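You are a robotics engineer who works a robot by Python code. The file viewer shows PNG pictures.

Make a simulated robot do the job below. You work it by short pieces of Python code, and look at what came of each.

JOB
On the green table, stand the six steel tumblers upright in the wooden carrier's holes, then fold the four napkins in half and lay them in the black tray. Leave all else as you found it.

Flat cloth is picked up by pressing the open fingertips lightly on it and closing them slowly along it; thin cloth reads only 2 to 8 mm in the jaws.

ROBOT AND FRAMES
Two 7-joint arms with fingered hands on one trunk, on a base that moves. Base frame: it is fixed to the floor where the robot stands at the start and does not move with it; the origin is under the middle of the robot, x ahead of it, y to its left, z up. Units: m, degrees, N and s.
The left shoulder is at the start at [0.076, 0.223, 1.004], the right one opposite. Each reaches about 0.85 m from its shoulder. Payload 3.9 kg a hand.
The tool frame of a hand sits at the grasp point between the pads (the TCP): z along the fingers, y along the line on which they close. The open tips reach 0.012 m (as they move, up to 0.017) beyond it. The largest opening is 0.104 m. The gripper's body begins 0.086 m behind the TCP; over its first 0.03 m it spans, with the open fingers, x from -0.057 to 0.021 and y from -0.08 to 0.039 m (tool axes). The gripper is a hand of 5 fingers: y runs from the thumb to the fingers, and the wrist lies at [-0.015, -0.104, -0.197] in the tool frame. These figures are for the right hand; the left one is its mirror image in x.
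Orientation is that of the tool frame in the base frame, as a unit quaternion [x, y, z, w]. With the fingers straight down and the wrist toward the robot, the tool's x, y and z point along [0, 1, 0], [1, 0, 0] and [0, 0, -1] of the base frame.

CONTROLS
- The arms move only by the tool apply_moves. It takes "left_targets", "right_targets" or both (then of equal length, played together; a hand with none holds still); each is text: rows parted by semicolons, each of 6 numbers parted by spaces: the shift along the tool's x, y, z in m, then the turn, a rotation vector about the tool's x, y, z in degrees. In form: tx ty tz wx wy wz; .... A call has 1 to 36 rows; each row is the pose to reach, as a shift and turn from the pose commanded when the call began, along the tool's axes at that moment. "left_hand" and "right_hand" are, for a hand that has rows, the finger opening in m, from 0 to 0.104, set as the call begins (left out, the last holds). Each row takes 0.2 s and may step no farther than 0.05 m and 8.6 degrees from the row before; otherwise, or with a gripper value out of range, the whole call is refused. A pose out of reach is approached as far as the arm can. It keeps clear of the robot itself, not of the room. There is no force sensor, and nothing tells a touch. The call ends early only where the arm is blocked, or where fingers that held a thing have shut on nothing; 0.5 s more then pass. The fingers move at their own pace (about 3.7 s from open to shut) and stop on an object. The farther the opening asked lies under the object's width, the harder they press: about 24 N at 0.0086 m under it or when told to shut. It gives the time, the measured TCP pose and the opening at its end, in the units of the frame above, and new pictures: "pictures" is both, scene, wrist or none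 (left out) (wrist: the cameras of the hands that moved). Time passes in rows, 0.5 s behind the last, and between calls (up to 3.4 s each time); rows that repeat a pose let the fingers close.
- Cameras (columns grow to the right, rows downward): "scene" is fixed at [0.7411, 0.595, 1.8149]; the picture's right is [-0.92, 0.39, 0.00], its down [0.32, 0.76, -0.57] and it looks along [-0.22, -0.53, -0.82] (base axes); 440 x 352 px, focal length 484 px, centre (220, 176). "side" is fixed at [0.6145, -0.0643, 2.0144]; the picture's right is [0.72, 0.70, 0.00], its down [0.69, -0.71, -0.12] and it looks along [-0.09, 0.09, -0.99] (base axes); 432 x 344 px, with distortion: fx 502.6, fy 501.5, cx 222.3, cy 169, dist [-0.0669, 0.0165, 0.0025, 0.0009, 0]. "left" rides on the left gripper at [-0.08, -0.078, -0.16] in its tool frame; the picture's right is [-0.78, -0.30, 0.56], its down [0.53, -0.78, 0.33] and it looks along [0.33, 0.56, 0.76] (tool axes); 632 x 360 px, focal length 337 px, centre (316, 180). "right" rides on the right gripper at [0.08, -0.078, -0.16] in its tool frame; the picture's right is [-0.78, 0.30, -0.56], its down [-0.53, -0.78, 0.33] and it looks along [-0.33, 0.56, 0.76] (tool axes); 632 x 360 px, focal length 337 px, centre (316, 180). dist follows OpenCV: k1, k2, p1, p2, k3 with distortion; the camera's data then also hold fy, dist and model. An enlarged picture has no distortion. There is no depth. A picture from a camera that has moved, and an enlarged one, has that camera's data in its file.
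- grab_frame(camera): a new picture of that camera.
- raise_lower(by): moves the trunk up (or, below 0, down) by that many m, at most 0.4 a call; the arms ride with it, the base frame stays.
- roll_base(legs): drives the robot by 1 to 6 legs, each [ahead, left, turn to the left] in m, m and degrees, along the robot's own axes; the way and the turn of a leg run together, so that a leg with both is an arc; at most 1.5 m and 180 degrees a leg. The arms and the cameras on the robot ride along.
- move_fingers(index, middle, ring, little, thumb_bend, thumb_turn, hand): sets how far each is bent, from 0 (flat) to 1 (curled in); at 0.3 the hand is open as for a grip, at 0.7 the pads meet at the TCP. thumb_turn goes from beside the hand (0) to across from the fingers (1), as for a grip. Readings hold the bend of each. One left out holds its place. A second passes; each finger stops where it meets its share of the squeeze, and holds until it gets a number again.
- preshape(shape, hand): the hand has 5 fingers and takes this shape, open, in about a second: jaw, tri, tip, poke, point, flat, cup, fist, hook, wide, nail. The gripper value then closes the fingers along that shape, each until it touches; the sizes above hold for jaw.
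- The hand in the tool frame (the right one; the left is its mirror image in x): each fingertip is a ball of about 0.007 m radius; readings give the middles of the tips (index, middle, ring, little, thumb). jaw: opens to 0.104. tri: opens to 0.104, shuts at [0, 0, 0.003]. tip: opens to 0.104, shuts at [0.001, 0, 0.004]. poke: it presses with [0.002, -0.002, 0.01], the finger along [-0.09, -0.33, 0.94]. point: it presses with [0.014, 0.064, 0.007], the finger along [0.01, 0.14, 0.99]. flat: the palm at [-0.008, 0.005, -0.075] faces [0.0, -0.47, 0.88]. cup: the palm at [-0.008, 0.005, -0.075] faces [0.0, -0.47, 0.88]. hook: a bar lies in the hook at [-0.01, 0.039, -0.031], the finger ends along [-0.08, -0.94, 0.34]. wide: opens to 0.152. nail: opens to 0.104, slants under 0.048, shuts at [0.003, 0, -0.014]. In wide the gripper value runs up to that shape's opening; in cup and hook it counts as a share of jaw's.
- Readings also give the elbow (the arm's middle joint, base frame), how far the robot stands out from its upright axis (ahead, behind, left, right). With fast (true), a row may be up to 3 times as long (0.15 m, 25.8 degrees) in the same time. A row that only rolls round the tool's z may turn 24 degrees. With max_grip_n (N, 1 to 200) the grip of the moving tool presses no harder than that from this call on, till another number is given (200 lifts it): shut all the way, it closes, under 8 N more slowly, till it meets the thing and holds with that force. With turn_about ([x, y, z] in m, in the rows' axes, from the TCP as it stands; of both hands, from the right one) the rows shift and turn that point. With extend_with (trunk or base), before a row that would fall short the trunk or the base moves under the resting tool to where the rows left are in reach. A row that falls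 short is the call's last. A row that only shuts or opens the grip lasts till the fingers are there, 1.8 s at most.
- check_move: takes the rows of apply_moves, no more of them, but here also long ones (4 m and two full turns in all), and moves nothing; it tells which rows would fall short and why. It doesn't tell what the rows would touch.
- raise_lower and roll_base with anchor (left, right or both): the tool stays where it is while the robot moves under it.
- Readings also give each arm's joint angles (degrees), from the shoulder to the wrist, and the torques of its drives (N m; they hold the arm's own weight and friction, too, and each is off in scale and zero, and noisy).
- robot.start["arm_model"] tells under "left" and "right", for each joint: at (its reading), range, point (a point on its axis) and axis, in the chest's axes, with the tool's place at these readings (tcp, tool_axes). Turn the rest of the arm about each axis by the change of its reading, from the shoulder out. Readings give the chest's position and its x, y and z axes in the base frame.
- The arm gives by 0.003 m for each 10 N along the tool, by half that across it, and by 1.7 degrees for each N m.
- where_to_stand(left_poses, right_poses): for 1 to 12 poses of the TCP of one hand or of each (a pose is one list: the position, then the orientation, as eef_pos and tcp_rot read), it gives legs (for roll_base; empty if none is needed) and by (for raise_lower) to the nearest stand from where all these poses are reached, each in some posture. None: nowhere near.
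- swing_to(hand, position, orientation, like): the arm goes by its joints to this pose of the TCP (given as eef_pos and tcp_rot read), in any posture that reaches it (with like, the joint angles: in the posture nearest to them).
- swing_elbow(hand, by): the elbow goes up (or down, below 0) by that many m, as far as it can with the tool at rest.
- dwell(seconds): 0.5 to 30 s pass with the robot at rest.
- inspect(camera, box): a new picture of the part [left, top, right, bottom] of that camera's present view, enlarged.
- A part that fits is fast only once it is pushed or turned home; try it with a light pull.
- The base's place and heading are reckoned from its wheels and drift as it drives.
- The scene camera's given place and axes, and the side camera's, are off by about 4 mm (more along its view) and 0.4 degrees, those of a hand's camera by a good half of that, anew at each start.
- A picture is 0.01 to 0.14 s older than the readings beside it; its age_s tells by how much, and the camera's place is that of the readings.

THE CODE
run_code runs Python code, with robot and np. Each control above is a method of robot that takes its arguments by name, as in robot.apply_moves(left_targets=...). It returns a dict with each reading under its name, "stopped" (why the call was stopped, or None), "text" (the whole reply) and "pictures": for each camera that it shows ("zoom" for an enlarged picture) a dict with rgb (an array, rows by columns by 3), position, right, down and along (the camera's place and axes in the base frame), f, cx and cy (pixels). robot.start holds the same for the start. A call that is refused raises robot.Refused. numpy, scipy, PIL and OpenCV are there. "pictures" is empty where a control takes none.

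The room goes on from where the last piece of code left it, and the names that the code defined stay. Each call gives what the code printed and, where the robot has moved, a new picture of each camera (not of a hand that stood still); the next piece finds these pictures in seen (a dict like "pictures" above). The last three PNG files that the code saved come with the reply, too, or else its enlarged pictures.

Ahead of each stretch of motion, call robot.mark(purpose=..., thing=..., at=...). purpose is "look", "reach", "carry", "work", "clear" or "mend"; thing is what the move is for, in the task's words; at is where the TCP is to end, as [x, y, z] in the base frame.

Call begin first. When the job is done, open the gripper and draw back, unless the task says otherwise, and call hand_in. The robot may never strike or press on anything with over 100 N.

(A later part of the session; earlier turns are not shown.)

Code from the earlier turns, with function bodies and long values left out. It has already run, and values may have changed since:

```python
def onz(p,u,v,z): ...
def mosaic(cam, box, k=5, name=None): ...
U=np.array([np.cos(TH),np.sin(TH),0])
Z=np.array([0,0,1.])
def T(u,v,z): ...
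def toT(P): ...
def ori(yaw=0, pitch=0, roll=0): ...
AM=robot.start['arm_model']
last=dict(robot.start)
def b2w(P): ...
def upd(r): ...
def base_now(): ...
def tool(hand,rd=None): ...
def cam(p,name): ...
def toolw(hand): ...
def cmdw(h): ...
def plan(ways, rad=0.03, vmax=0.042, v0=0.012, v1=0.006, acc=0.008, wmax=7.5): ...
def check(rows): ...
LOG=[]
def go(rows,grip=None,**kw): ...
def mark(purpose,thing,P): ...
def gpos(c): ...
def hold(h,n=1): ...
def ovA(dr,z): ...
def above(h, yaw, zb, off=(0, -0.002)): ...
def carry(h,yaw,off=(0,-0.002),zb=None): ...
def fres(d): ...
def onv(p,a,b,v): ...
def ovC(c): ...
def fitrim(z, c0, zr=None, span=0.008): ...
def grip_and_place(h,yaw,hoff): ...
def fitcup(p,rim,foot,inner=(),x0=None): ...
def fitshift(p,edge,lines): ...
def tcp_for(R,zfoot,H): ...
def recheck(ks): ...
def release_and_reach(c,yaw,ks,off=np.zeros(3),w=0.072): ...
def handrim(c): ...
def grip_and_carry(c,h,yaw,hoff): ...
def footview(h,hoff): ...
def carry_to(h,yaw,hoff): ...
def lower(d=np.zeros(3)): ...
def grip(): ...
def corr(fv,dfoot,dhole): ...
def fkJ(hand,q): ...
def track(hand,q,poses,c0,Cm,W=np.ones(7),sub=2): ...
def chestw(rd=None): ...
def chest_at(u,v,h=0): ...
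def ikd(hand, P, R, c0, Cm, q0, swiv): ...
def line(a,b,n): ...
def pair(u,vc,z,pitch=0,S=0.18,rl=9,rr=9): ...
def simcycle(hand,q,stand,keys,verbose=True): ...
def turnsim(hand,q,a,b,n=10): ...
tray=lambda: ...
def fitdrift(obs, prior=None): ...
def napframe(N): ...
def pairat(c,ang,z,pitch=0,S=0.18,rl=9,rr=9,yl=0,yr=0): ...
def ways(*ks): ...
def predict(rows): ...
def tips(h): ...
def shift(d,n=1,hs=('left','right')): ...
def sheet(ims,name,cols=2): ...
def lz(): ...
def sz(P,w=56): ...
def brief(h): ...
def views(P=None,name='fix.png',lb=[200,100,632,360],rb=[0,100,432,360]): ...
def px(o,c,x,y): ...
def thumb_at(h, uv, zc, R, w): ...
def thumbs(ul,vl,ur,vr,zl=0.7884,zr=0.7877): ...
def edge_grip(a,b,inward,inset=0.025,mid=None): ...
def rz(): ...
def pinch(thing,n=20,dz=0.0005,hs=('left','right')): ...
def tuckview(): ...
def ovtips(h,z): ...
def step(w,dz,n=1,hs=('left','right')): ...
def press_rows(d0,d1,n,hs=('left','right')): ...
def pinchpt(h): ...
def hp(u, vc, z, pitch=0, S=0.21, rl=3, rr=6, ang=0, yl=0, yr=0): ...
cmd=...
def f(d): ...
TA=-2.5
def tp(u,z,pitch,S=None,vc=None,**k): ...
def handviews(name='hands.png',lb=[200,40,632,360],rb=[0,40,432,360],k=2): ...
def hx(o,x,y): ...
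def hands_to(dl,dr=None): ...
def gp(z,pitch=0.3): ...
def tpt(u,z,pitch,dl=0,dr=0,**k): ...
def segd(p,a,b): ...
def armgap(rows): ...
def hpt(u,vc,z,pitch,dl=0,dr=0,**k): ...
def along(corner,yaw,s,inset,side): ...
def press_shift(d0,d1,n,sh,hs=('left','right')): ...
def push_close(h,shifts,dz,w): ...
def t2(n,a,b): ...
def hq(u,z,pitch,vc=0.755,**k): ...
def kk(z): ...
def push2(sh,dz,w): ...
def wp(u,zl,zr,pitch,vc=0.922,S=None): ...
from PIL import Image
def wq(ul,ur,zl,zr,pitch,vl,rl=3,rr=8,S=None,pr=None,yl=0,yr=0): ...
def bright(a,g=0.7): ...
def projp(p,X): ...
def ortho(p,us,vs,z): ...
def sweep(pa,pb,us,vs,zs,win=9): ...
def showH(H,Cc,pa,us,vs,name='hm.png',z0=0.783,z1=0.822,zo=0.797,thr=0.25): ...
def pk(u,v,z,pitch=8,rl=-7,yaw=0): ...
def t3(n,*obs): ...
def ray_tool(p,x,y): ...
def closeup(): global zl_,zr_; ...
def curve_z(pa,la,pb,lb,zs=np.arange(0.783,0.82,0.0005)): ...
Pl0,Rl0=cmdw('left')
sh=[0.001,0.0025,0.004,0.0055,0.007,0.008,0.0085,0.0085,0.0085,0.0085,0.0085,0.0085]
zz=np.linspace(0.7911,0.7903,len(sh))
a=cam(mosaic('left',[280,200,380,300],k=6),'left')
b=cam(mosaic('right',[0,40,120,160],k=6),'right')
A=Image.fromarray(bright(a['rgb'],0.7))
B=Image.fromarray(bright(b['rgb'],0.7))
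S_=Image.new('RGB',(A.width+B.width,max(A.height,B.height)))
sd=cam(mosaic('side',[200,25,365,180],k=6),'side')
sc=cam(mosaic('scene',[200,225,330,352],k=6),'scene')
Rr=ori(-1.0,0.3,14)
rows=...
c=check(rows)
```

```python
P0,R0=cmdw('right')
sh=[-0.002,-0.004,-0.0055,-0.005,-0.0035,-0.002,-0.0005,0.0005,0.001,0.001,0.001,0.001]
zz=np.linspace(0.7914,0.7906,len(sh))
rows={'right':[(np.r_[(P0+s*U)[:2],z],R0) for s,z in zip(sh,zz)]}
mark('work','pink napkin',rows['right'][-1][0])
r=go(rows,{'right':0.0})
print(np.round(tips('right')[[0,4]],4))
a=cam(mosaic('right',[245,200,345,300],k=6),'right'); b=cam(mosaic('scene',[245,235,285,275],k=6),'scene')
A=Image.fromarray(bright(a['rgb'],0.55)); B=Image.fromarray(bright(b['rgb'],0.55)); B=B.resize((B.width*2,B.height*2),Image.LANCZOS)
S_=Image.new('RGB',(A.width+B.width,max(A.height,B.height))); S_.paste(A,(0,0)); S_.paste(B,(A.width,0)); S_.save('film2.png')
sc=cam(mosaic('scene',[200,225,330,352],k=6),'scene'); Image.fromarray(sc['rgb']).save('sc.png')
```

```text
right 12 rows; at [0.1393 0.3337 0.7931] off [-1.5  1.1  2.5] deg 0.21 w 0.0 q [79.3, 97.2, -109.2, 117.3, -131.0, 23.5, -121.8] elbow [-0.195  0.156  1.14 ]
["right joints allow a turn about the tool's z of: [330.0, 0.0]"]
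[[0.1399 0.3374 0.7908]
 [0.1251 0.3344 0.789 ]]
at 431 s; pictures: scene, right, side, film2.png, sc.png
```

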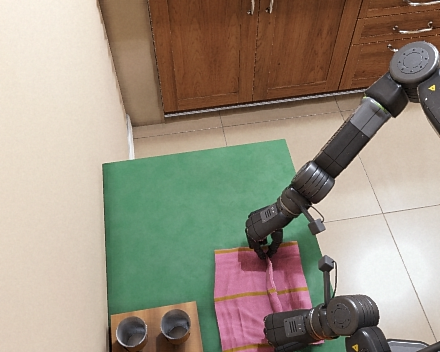

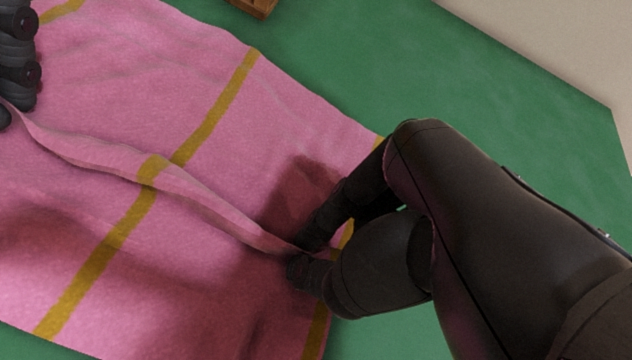

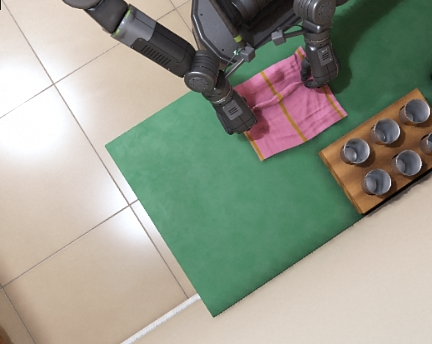

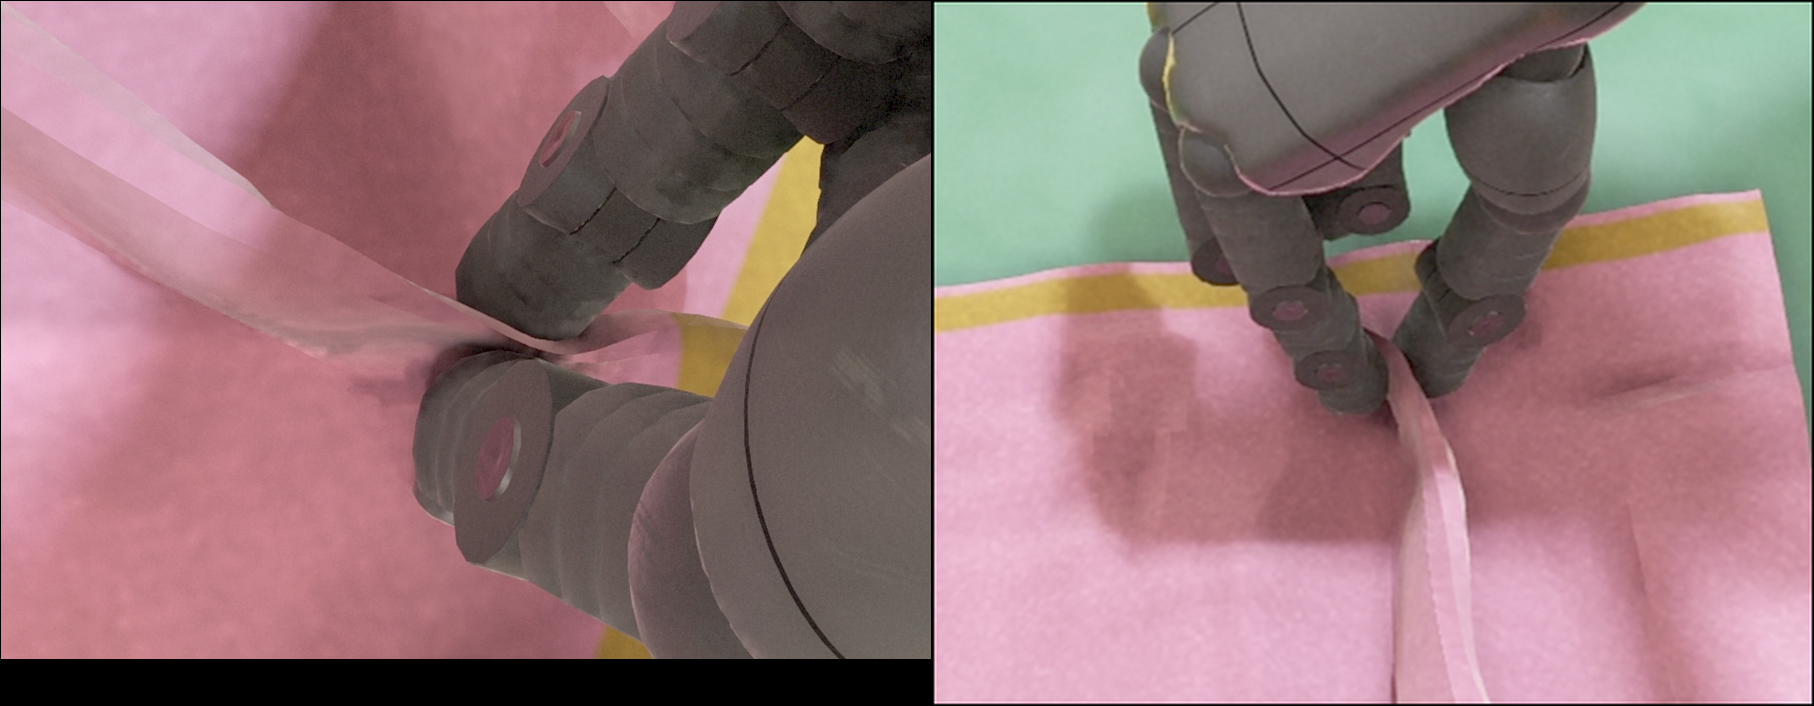

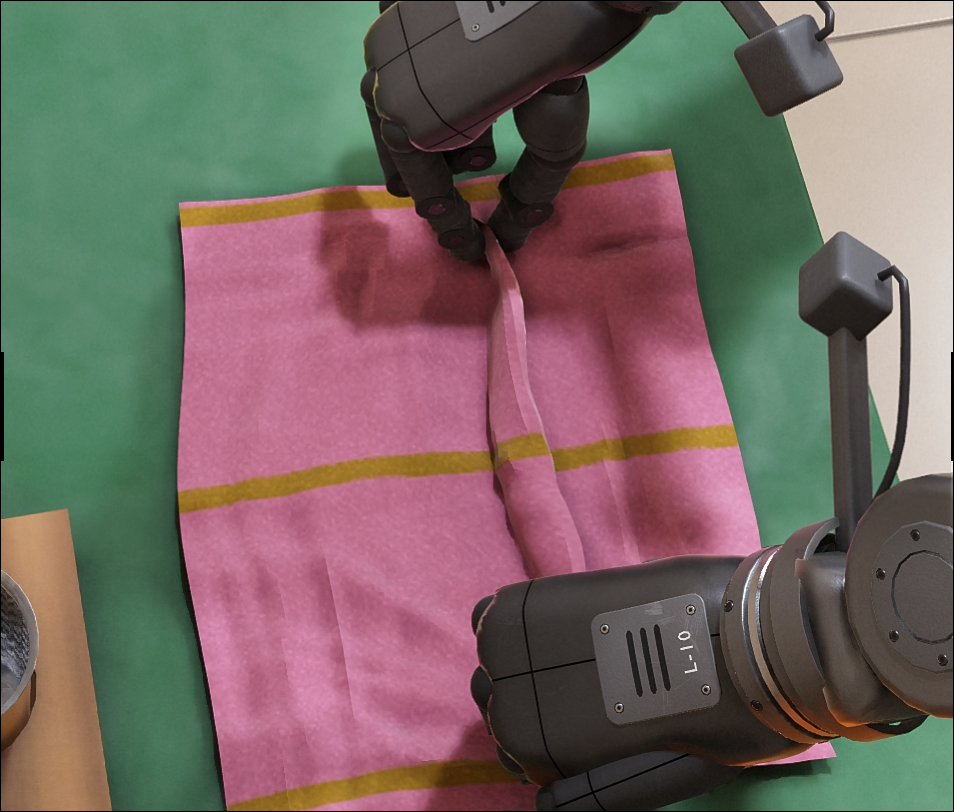

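```python
print('NR',np.round(toT(onz(sc,671,150,0.785))[:2],4),'FR',np.round(toT(onz(sc,180,203,0.785))[:2],4))
rows={}
for h in ('left','right'):
    P,R=cmdw(h); Pm,_=toolw(h); P=np.r_[Pm[:2],Pm[2]]
    rows[h]=[(P+dz*Z+du*U,R) for dz,du in ((0.003,0),(0.009,0),(0.018,0.001),(0.030,0.002),(0.044,0.004),(0.056,0.006),(0.062,0.007))]
c=check(rows); assert c.startswith('every')
mark('carry','pink napkin',T(0.338,1.03,0.93))
r=go(rows)
print(pinchpt('left'),pinchpt('right'))
hv=handviews(lb=[200,0,632,360],rb=[0,0,432,360])
sc=cam(mosaic('scene',[200,205,330,352],k=6),'scene'); Image.fromarray(sc['rgb']).save('sc.png')
```

```text
NR [0.0528 0.3116] FR [0.2491 0.3017]
left 7 rows; at [0.1525 0.5068 0.8545] off [-0.9  0.5  0.3] deg 0.19 w 0.0035 q [71.2, -14.9, -86.8, 82.9, 30.3, -84.1, 89.0] elbow [0.018 0.863 1.023]
right 7 rows; at [0.146  0.3334 0.8543] off [-0.3 -0.2 -0.8] deg 0.35 w 0.0 q [80.8, 101.6, -98.9, 121.5, -115.3, 32.6, -134.3] elbow [-0.218  0.154  1.149]
["left joints allow a turn about the tool's z of: [130.0, -20.0]", "right joints allow a turn about the tool's z of: [330.0, 0.0]"]
[0.1468 0.5046 0.8522] [0.142  0.3349 0.8517]
at 433 s; pictures: scene, right, left, side, hands.png, sc.png
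```

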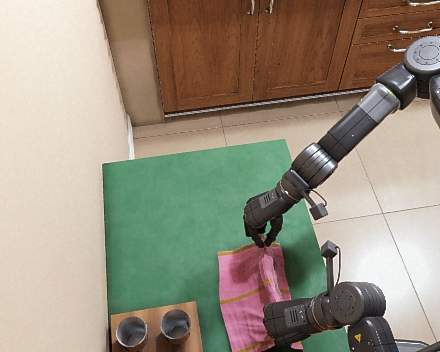

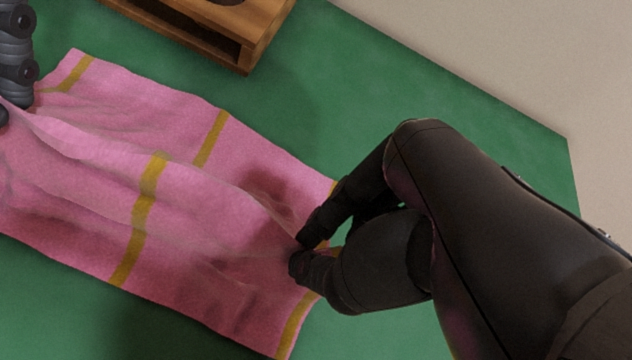

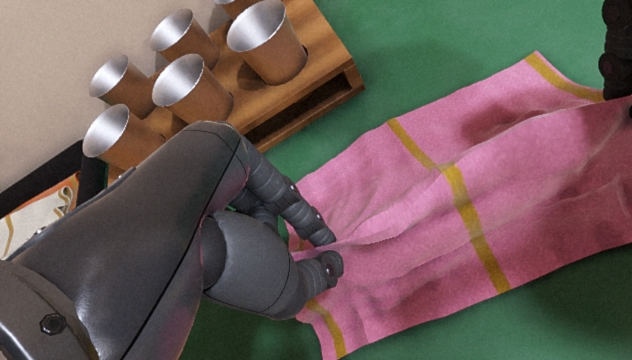

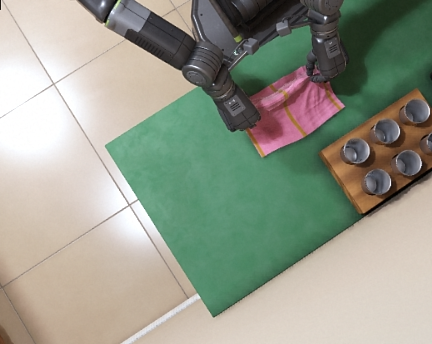

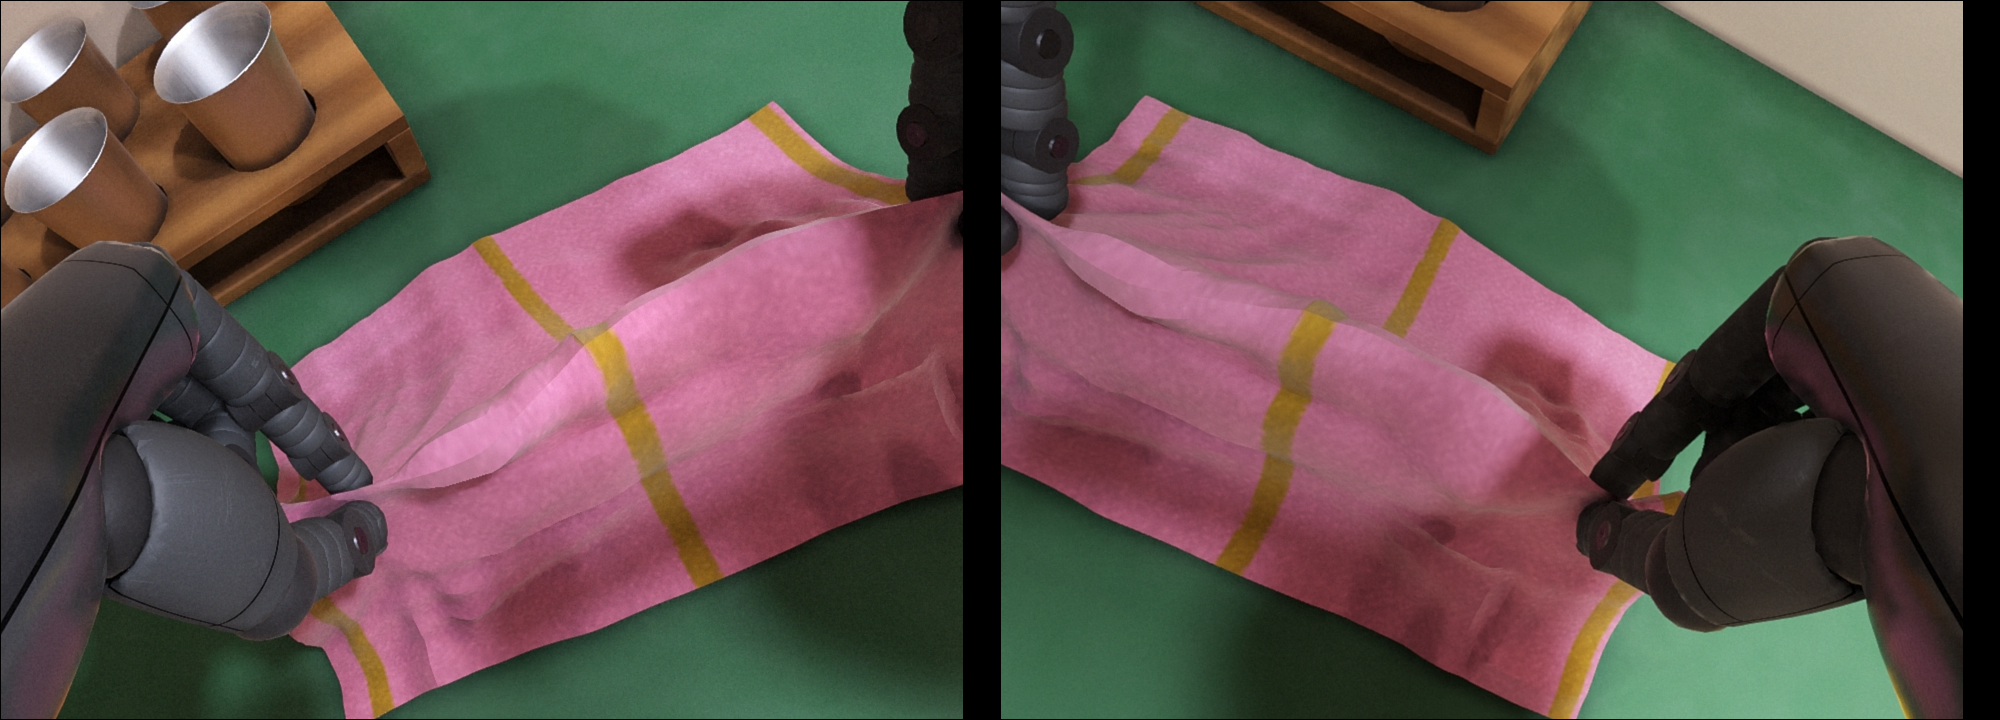

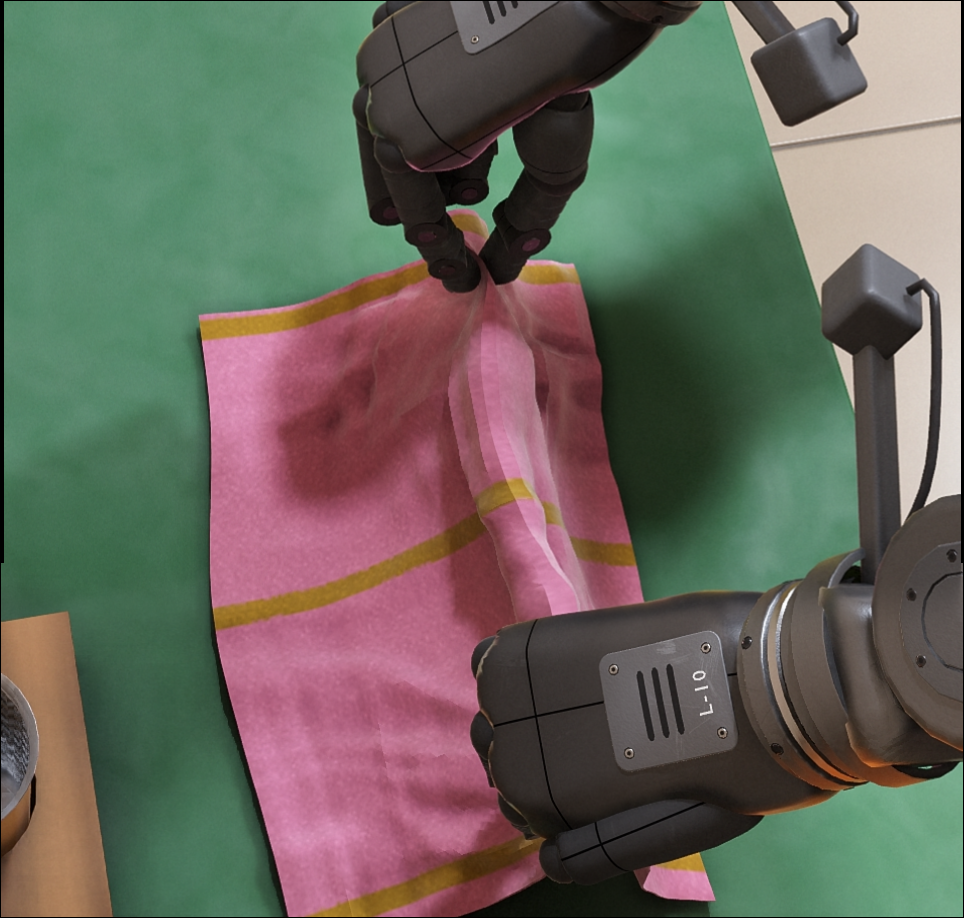

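```python
FRp=t2('FR',hx(hv,774,102),(sc,199,315))
FLp=t2('FL',hx(hv,1146,96),(hv['right'],146,96)) if False else toT(onz(*hx(hv,1146,96),0.785)); print('FL',FLp)
fs=t2('far stripe',hx(hv,481,240),hx(hv,1451,222))
ns=t2('near stripe',hx(hv,710,582),hx(hv,1230,568))
rs=t2('ridge stripe',hx(hv,590,332),hx(hv,1322,304))
print('NR',toT(onz(sc,574,264,0.784)),'NL',toT(onz(sc,715,900,0.784)))
for a,b in (((630,395),(1294,392)),((650,468),(1276,455))): t2('pt',hx(hv,*a),hx(hv,*b))
for q in ((560,335),(525,297)): print(toT(onz(*hx(hv,*q),0.79)))
OFFP={h:toolw(h)[1].T@(T(*pinchpt(h))-toolw(h)[0]) for h in ('left','right')}; print(OFFP)
SS=float(np.linalg.norm(pinchpt('left')-pinchpt('right'))); print(SS)
```

```text
FR [0.243  0.3066 0.7847] [0.0013, 0.0013]
FL [0.2477 0.5551 0.785 ]
far stripe [0.2548 0.4276 0.7899] [0.0004, 0.0004]
near stripe [0.0998 0.4288 0.7847] [0.0007, 0.0007]
ridge stripe [0.1531 0.4275 0.8654] [0.0002, 0.0002]
NR [0.0944 0.3107 0.784 ] NL [0.1037 0.5562 0.784 ]
pt [0.1377 0.4259 0.848 ] [0.0025, 0.0025]
pt [0.1285 0.4283 0.8168] [0.0014, 0.0014]
[0.1966 0.4236 0.79  ]
[0.2191 0.4262 0.79  ]
{'left': array([-0.002 , -0.0056,  0.0026]), 'right': array([ 0.0007, -0.0041,  0.0029])}
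0.1697203561601151
at 433 s; pictures: none, as the robot has not moved
```

```python
def pq(u,vs,z,pitch,rl=6,rr=18,ang=TA,dz=0,du=0):
    # vs: v of the middle stripe; dz, du: right minus left
    a=np.radians(ang); d=np.array([-np.sin(a),np.cos(a)])
    L=np.array([u,vs])+d*0.077; Rp=np.array([u,vs])-d*(SS-0.001-0.077)
    Rl=ori(ang,pitch,-rl); Rr=ori(ang,pitch,rr)
    return {'left':(T(L[0]-du/2,L[1],z-dz/2)-Rl@OFFP['left'],Rl),'right':(T(Rp[0]+du/2,Rp[1],z+dz/2)-Rr@OFFP['right'],Rr)}
ks=[pq(0.160,0.432,0.905,1,10,14,-1.7),pq(0.185,0.455,0.958,2,10,14,-2)]
rows=plan(ways(*ks),rad=0.03,vmax=0.025,v0=0.01,v1=0.008,acc=0.005)
predict(rows); c=check(rows); print(c[:200])
k2=[pq(0.20,0.70,0.975,3,8,16),pq(0.255,0.925,0.975,5),pq(0.315,0.948,0.965,6),pq(0.335,0.948,0.92,8),pq(0.36,0.948,0.865,10),pq(0.42,0.948,0.822,12)]
r2=plan(ways(*(ks+k2))); predict(r2); print(check({h:v[:36] for h,v in r2.items()})[:300])
assert c.startswith('every')
r=go(rows)
print(pinchpt('left'),pinchpt('right'))
hv=handviews(lb=[200,0,632,360],rb=[0,0,432,360])
sc=cam(mosaic('scene',[180,225,310,352],k=6),'scene'); Image.fromarray(sc['rgb']).save('sc.png')
sd=cam(mosaic('side',[230,25,380,170],k=6),'side'); Image.fromarray(sd['rgb']).save('sd.png')
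```

```text
left 7 rows, margin J2 8 elbow end [0.04 0.88 1.08] elbow vmax 0.878 wrist vmax 0.587
right 7 rows, margin J4 22 elbow end [-0.19  0.15  1.14] elbow vmax 0.153 wrist vmax 0.303
cameras apart 0.079
every row is in reach
left 23 rows, margin J2 8 elbow end [-0.01  1.07  1.03] elbow vmax 1.189 wrist vmax 1.069
right 23 rows, margin J4 13 elbow end [0.09 0.56 1.05] elbow vmax 0.561 wrist vmax 0.786
cameras apart 0.079
every row is in reach
left 7 rows; at [0.1927 0.5343 0.9606] off [-0.7  0.2  0.2] deg 0.05 w 0.0035 q [93.0, -10.6, -87.4, 84.2, 50.5, -80.7, 90.2] elbow [0.045 0.891 1.136]
right 7 rows; at [0.185  0.3621 0.9601] off [-0.6  0.5 -0.6] deg 0.4 w 0.0 q [89.1, 97.2, -84.7, 122.6, -104.6, 51.4, -134.9] elbow [-0.193  0.156  1.144]
["left joints allow a turn about the tool's z of: [130.0, -30.0]", "right joints allow a turn about the tool's z of: [330.0, -20.0]"]
[0.187  0.532  0.9582] [0.1811 0.3637 0.9574]
at 436 s; pictures: scene, right, left, side, hands.png, sc.png, sd.png
```

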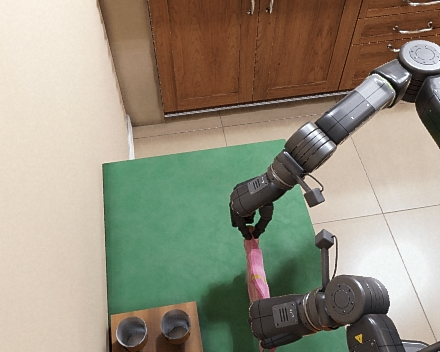

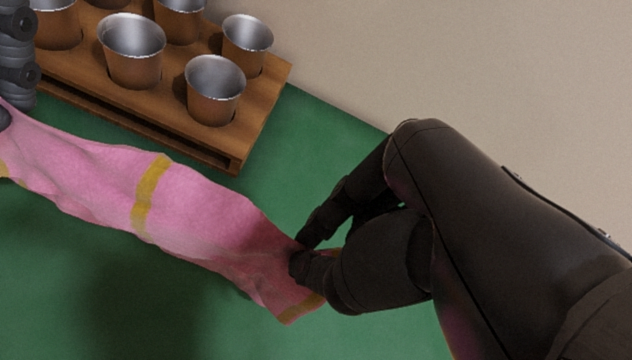

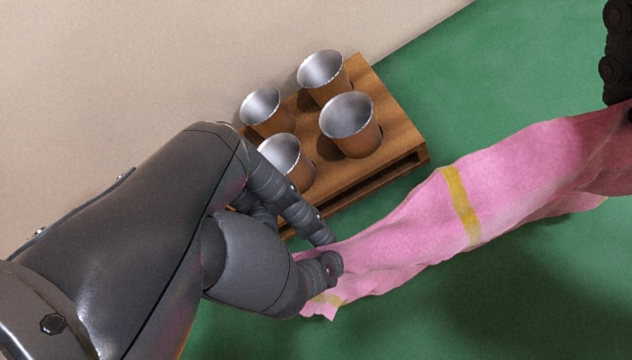

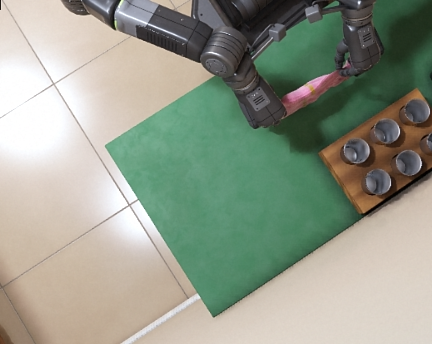

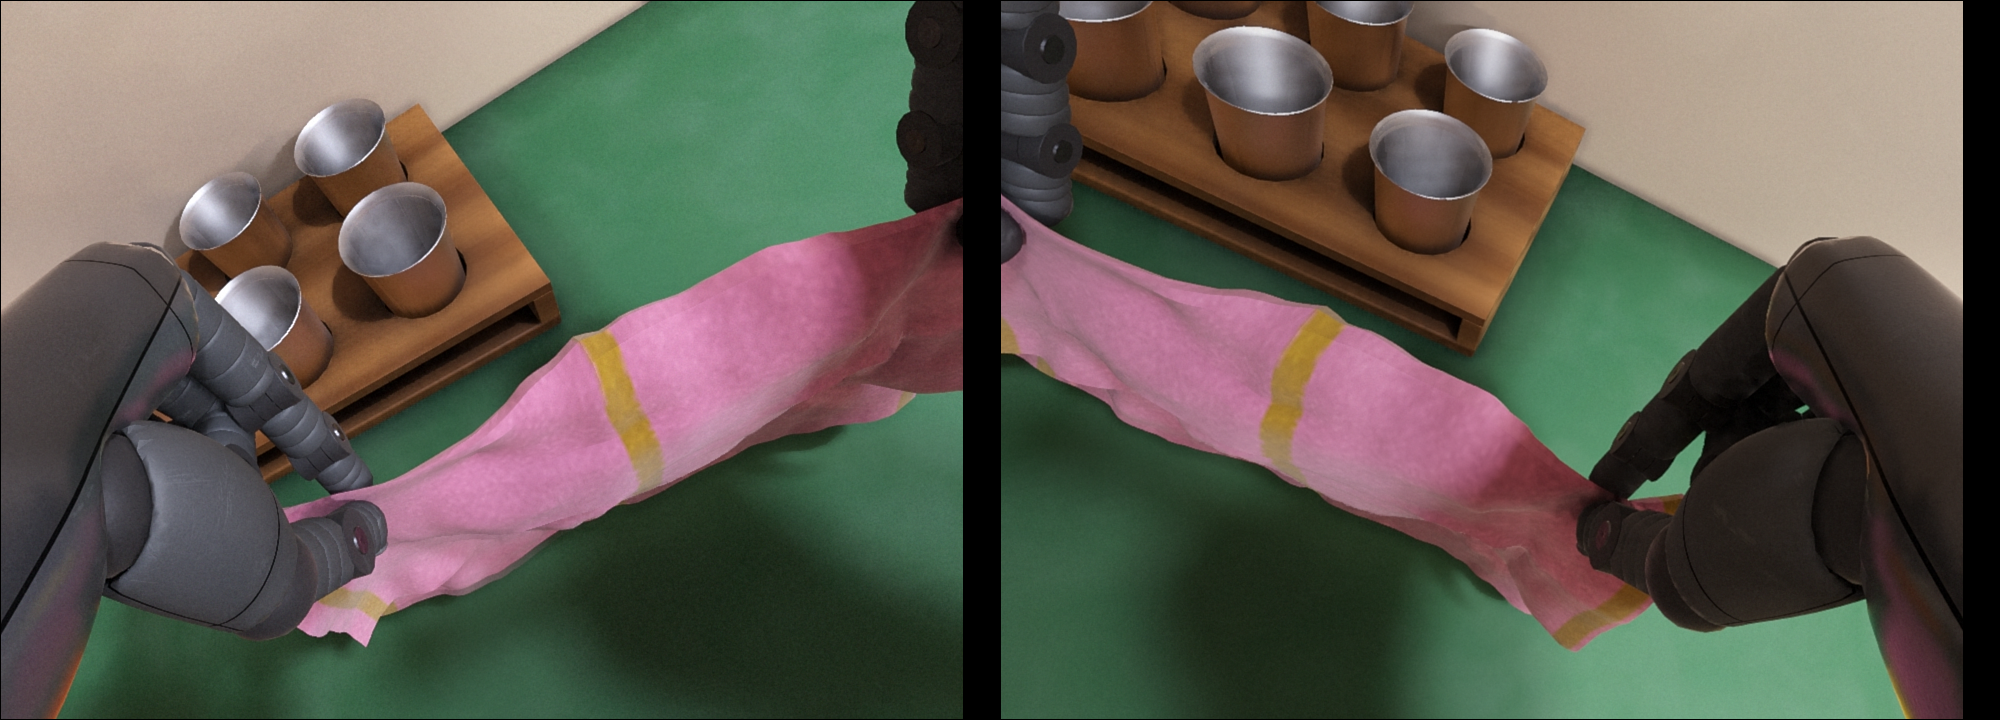

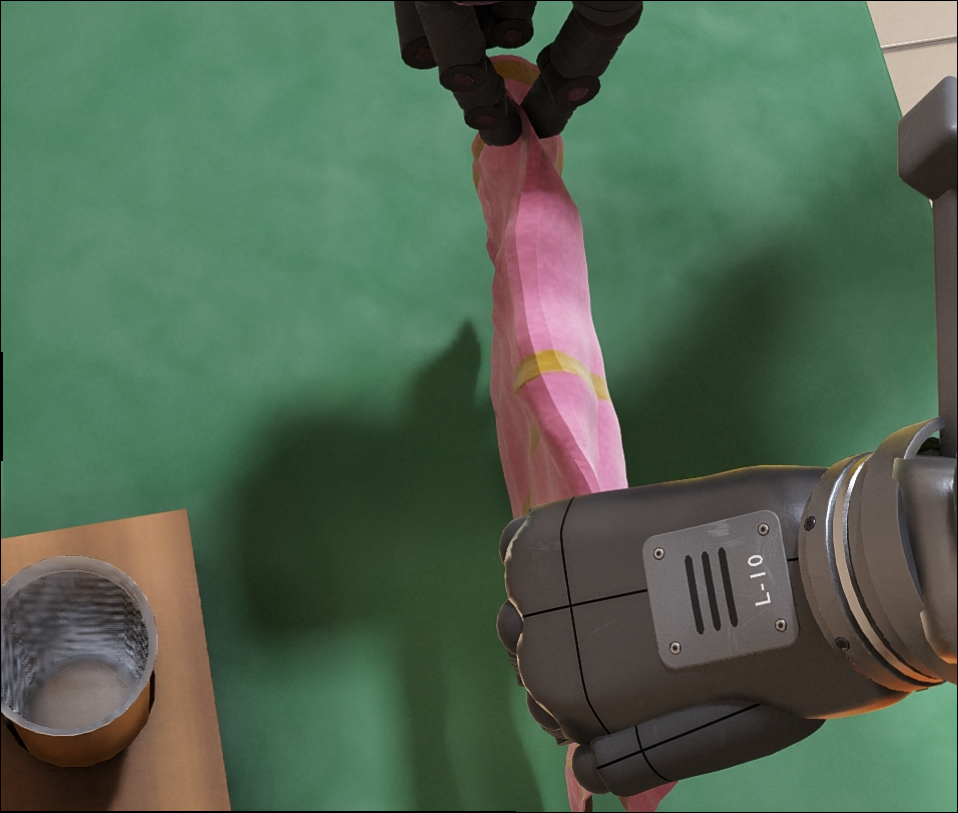

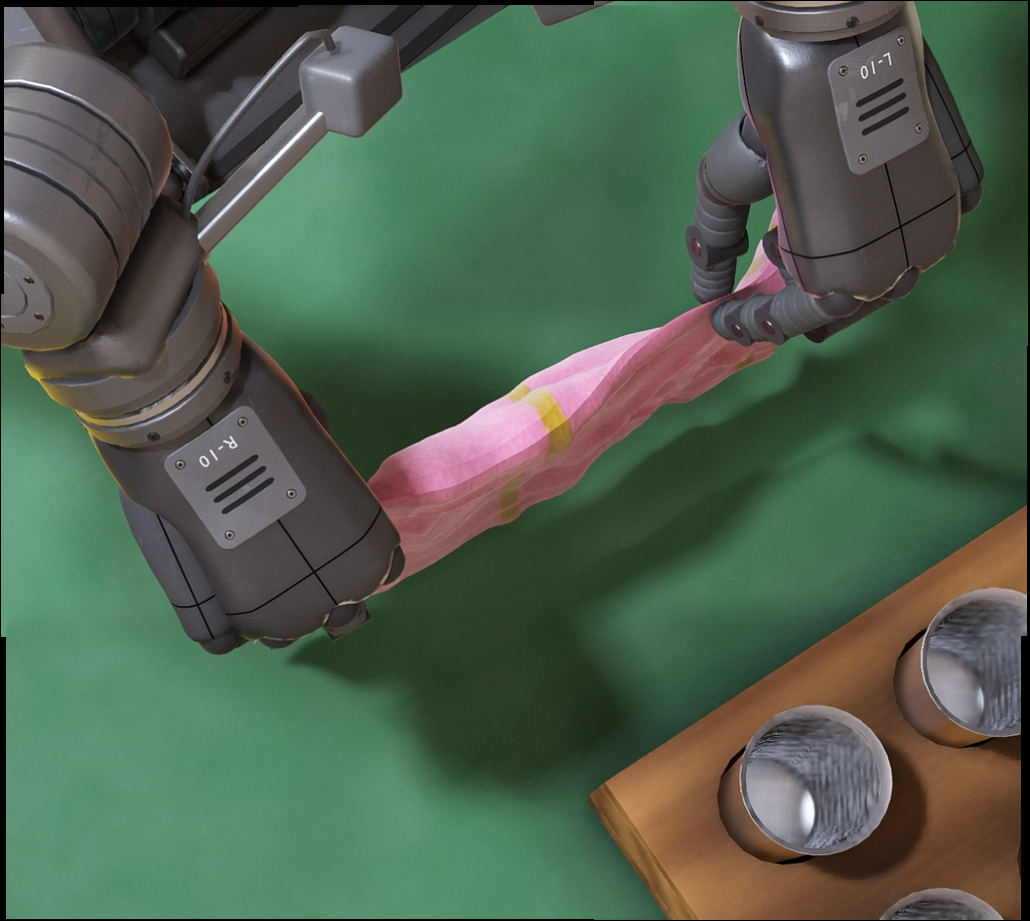

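```python
t2('ridge',hx(hv,592,333),hx(hv,1330,310))
t2('near stripe end',hx(hv,648,489),hx(hv,1296,484))
for z in (0.81,0.82,0.83): print(z,'far stripe',np.round(toT(onz(sd,508,522,z))[:2],3),'FR',np.round(toT(onz(*hx(hv,913,396),z))[:2],3),'FL(r cam)',np.round(toT(onz(*hx(hv,1050,375),z))[:2],3))
for z in (0.85,0.86,0.87,0.88): print(z,'NL',np.round(toT(onz(*hx(hv,366,647),z))[:2],3),'NR',np.round(toT(onz(*hx(hv,1573,651),z))[:2],3))
for vs_ in (0.62,0.68,0.74):
    rows=plan(ways(pq(0.205,vs_,0.965,3,8,16)),vmax=0.04); print(vs_); predict(rows)
```

```text
ridge [0.1934 0.4545 0.9694] [0.0003, 0.0003]
near stripe end [0.1745 0.4555 0.8872] [0.0015, 0.0015]
0.81 far stripe [0.197 0.464] FR [0.184 0.34 ] FL(r cam) [0.2   0.581]
0.82 far stripe [0.198 0.461] FR [0.182 0.345] FL(r cam) [0.197 0.575]
0.83 far stripe [0.199 0.458] FR [0.179 0.349] FL(r cam) [0.194 0.57 ]
0.85 NL [0.18  0.581] NR [0.163 0.337]
0.86 NL [0.178 0.578] NR [0.161 0.34 ]
0.87 NL [0.175 0.574] NR [0.158 0.342]
0.88 NL [0.172 0.571] NR [0.156 0.345]
0.62
left 8 rows, margin J2 15 elbow end [0.02 1.04 1.14] elbow vmax 1.039 wrist vmax 0.746
right 8 rows, margin J4 15 elbow end [-0.05  0.2   1.13] elbow vmax 0.196 wrist vmax 0.463
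cameras apart 0.079
0.68
left 9 rows, margin J2 15 elbow end [-0.    1.09  1.14] elbow vmax 1.091 wrist vmax 0.806
right 9 rows, margin J4 14 elbow end [-0.    0.23  1.13] elbow vmax 0.234 wrist vmax 0.523
cameras apart 0.079
0.74
left 11 rows, margin J2 15 elbow end [-0.03  1.14  1.14] elbow vmax 1.137 wrist vmax 0.866
right 11 rows, margin J4 14 elbow end [0.04 0.28 1.13] elbow vmax 0.284 wrist vmax 0.583
cameras apart 0.079
at 436 s; pictures: none, as the robot has not moved
```

```python
rows=plan(ways(pq(0.20,0.60,0.962,3,8,16)),vmax=0.035,v0=0.01,v1=0.012,acc=0.008); predict(rows); c=check(rows); assert c.startswith('every')
mark('carry','pink napkin',pq(0.315,0.948,0.955,6)['left'][0])
r=go(rows)
r=upd(robot.swing_elbow(hand='left',by=-0.22)); cmd['left']=tool('left')
print(r['stopped'], np.round(toT(b2w(last['left_elbow'])),3), last['left_gripper_width'], pinchpt('left'), pinchpt('right'), last['left_joint angles'])
ks=[pq(0.22,0.80,0.968,4,7,17),pq(0.262,0.935,0.972,5),pq(0.316,0.948,0.962,6),pq(0.320,0.948,0.945,6)]
rows=plan(ways(*ks),rad=0.025,vmax=0.035,v0=0.01,v1=0.006,acc=0.007); predict(rows); print(check(rows)[:200])
```

```text
left 7 rows, margin J2 14 elbow end [0.03 1.02 1.14] elbow vmax 1.022 wrist vmax 0.726
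right 7 rows, margin J4 14 elbow end [-0.08  0.18  1.13] elbow vmax 0.185 wrist vmax 0.443
cameras apart 0.079
left 7 rows; at [0.2091 0.6788 0.9645] off [ 0.1 -0.3 -0.1] deg 0.24 w 0.0035 q [92.5, 13.1, -86.4, 102.7, 51.2, -79.0, 84.0] elbow [0.031 1.025 1.135]
right 7 rows; at [0.1985 0.5064 0.9632] off [-1.4 -0.  -1.5] deg 0.43 w 0.0 q [90.8, 76.2, -85.9, 130.6, -123.2, 63.1, -102.6] elbow [-0.078  0.187  1.137]
["left joints allow a turn about the tool's z of: [170.0, -130.0]", "right joints allow a turn about the tool's z of: [310.0, -40.0]"]
None [-0.043  0.87   0.923] 0.0035 [0.2031 0.6778 0.9621] [0.1951 0.5088 0.9603] [47.3, -13.4, -35.6, 102.9, 2.9, -106.5, 34.0]
left 15 rows, margin J6 8 elbow end [-0.04  1.04  0.96] elbow vmax 1.047 wrist vmax 1.068
right 15 rows, margin J4 14 elbow end [0.11 0.49 1.12] elbow vmax 0.494 wrist vmax 0.785
cameras apart 0.079
every row is in reach
at 440 s; pictures: scene, right, left, side
```

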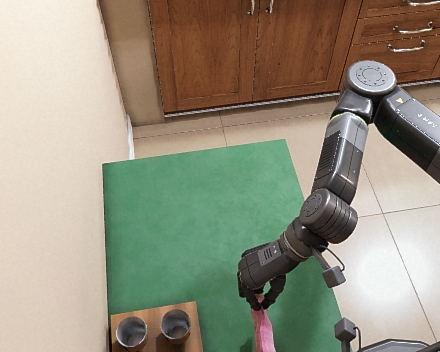

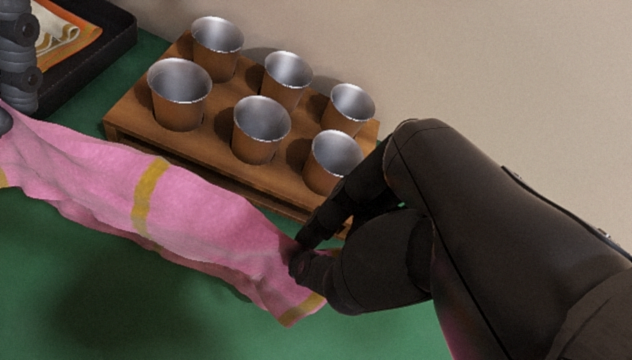

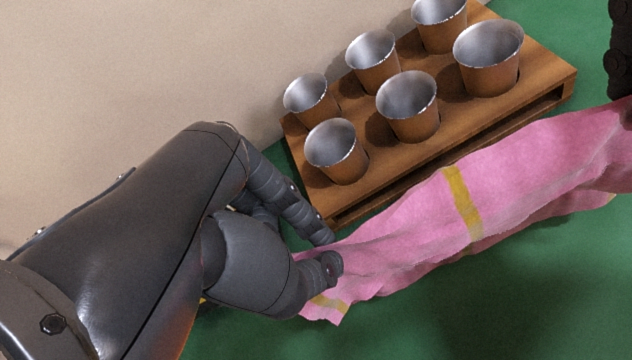

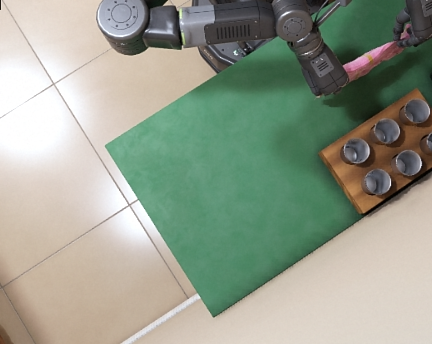

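```python
ks=[pq(0.22,0.80,0.968,4,7,17),pq(0.262,0.935,0.972,5),pq(0.322,0.948,0.964,6),pq(0.327,0.948,0.941,6)]
rows=plan(ways(*ks),rad=0.022,vmax=0.035,v0=0.01,v1=0.006,acc=0.007)
for k in (pq(0.331,0.948,0.934,6.5),pq(0.338,0.948,0.925,7),pq(0.344,0.948,0.916,7.5),pq(0.347,0.948,0.908,8)):
    for h in k: rows[h].append(k[h])
predict(rows); c=check(rows); print(c[:200]); assert c.startswith('every')
mark('carry','pink napkin',rows['left'][-1][0])
r=go(rows)
print(pinchpt('left'),pinchpt('right'))
hv=handviews(lb=[200,0,632,360],rb=[0,0,432,360])
```

```text
left 19 rows, margin J6 8 elbow end [-0.04  1.03  0.95] elbow vmax 1.046 wrist vmax 1.068
right 19 rows, margin J4 14 elbow end [0.11 0.5  1.1 ] elbow vmax 0.503 wrist vmax 0.785
cameras apart 0.079
every row is in reach
STOPPED: stopped in row 11 (left hand): the arm was blocked; the commanded pose is now the measured one
  command reset
left 19 rows; at [0.2519 0.9462 0.9704] off [-119.3  -55.4   59.3] deg 3.59 w 0.0035 q [52.2, 26.4, -23.8, 104.3, 38.6, -93.6, 25.0] elbow [-0.069  1.094  0.956]
  command reset
right 19 rows; at [0.2421 0.7817 0.9699] off [-118.3  -47.6   58.9] deg 3.65 w 0.0 q [92.7, 24.2, -87.5, 106.8, -133.4, 79.9, -78.6] elbow [0.102 0.411 1.135]
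["left joints allow a turn about the tool's z of: [140.0, -160.0]", "right joints allow a turn about the tool's z of: [280.0, -60.0]", 'stopped in row 11 (left hand): the arm was blocked; the commanded pose is now the measured one']
[0.2464 0.9441 0.9676] [0.2383 0.7834 0.9671]
at 446 s; pictures: scene, right, left, side, hands.png
```

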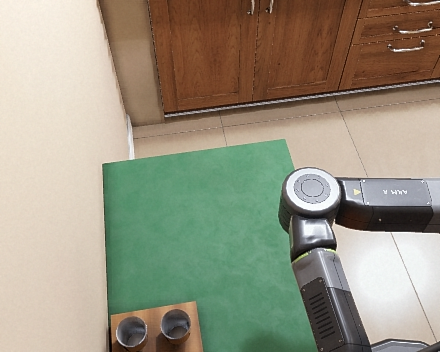

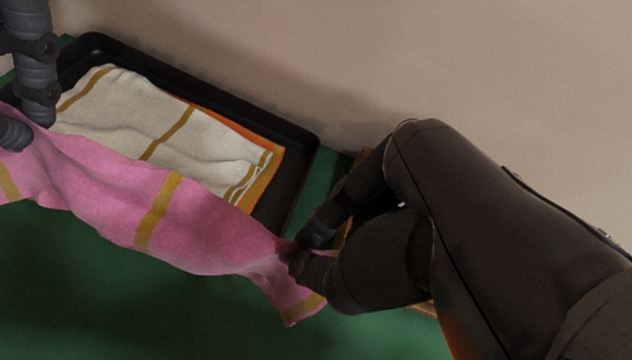

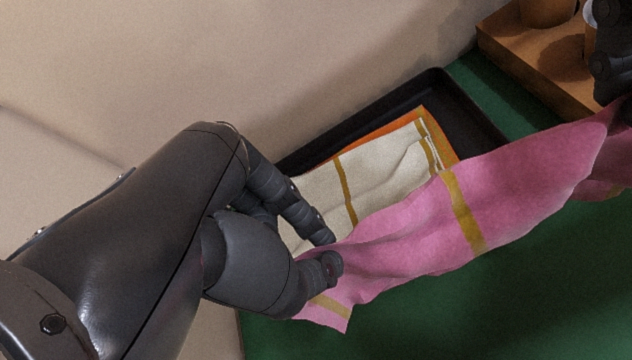

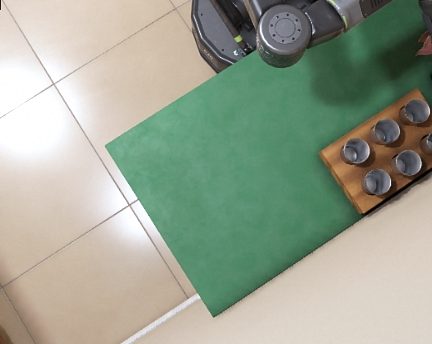

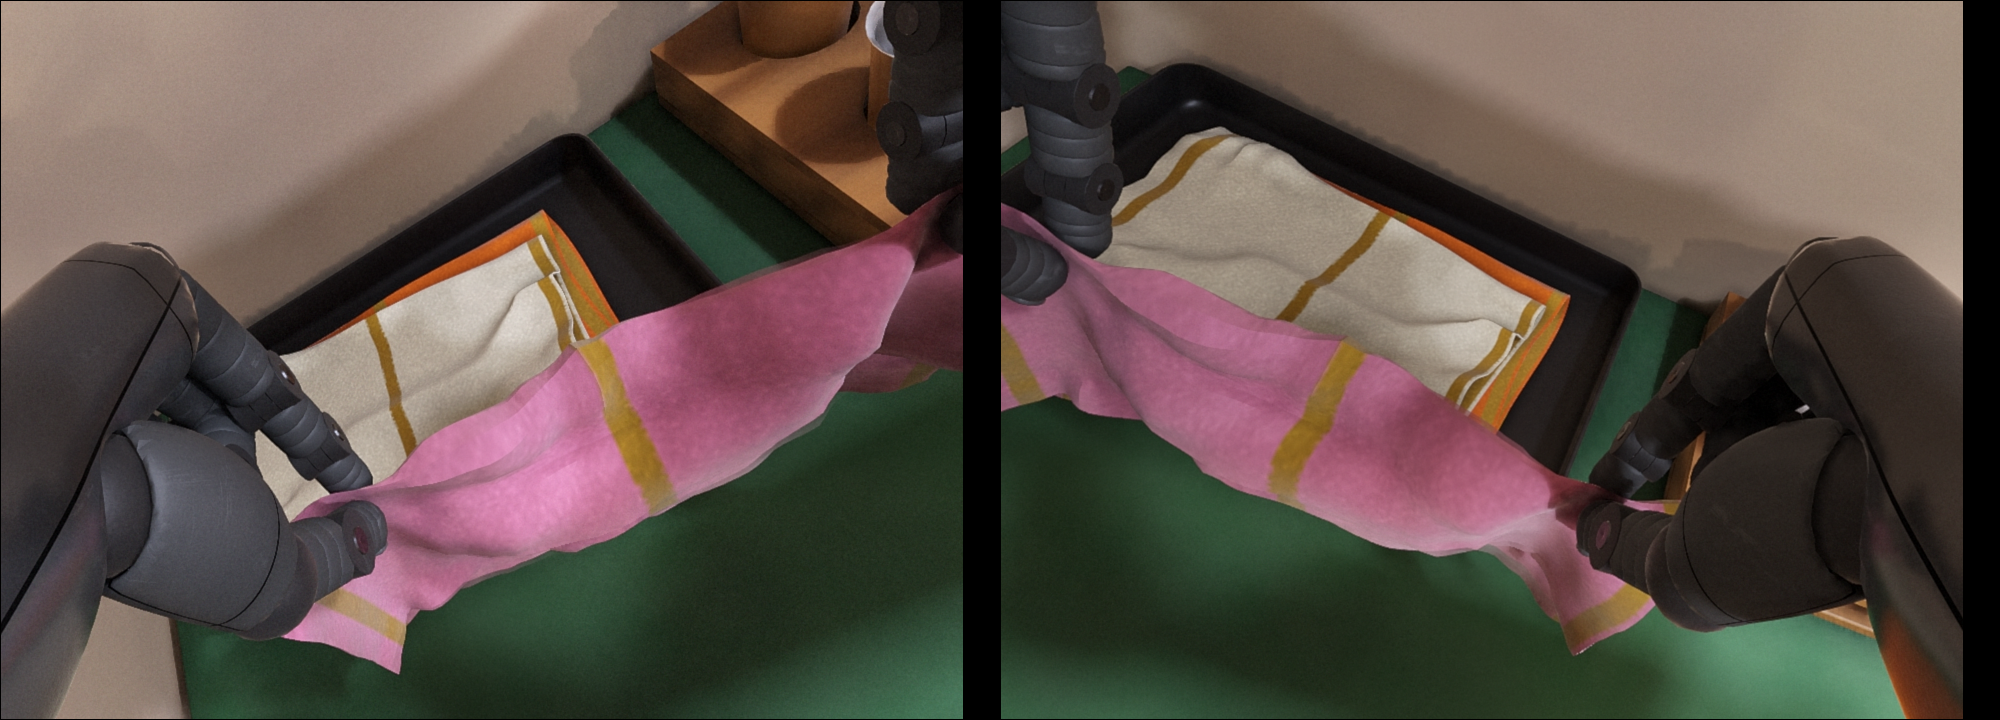

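```python
print(r['text'])
print(np.round(base_now(),4) if callable(base_now) else None)
for i in (8,9,10,11): print(i,np.round(toT(rows['left'][i][0]),3))
import inspect as _i
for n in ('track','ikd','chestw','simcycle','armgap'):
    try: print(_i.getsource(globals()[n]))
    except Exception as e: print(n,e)
print(AM['left']['range'])
```

```text
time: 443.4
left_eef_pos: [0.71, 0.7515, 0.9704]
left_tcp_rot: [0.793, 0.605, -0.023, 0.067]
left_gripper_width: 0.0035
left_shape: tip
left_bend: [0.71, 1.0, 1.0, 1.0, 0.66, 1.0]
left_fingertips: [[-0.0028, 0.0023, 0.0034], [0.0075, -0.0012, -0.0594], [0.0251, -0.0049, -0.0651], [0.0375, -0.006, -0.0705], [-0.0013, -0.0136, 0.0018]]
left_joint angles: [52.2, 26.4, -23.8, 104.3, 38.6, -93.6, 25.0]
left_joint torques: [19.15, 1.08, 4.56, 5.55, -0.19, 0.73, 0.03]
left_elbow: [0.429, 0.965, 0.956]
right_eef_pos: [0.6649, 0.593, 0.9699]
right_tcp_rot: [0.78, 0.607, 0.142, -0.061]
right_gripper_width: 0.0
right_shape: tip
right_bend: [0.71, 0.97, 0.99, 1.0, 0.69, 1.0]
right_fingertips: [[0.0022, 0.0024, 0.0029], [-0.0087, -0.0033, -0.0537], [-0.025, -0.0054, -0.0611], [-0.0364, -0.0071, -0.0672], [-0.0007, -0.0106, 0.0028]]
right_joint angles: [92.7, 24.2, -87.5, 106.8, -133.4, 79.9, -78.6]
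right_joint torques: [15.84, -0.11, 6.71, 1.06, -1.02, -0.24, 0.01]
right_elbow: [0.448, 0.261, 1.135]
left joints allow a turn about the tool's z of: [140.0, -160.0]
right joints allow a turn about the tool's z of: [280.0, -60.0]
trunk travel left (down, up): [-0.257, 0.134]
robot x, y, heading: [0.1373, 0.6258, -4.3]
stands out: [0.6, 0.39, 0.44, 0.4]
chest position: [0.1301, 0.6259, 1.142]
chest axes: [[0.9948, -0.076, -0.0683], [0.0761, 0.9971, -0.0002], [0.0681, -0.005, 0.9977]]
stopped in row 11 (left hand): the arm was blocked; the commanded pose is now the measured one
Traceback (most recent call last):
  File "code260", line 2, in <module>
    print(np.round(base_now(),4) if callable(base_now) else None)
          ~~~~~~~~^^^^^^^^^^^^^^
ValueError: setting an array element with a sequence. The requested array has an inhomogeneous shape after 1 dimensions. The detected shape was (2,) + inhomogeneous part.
at 446 s; pictures: none, as the robot has not moved
```

```python
print(base_now())
for i in (7,8,9,10,11): print(i,np.round(toT(rows['left'][i][0]),3))
print(AM['left']['range'])
print([ (round(l['time'],1),l['robot x, y, heading']) for _,l in LOG[-4:]])
print('tray corner',np.round(toT(onz(*hx(hv,1641,280),0.82)),3),np.round(toT(onz(*hx(hv,1180,63),0.82)),3),'orange fr',np.round(t2('o',hx(hv,543,211),hx(hv,1570,294)),4))
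```

```text
(array([0.138 , 0.6324, 0.    ]), np.float64(-0.0842688848695108))
7 [0.239 0.911 0.972]
8 [0.249 0.944 0.973]
9 [0.26  0.978 0.974]
10 [0.274 1.009 0.974]
11 [0.301 1.02  0.971]
[[-66.0, 170.0], [-23.0, 147.0], [-147.0, 147.0], [2.0, 144.0], [-164.0, 164.0], [-115.0, 115.0], [-172.0, 172.0]]
[(432.9, [0.1374, 0.6262, -4.2]), (435.3, [0.1374, 0.6262, -4.2]), (438.1, [0.1374, 0.6262, -4.2]), (443.4, [0.1373, 0.6258, -4.3])]
o [0.4528 0.8189 0.7961] [0.0002, 0.0002]
tray corner [0.468 0.779 0.82 ] [0.483 1.096 0.82 ] orange fr [0.4528 0.8189 0.7961]
at 446 s; pictures: none, as the robot has not moved
```

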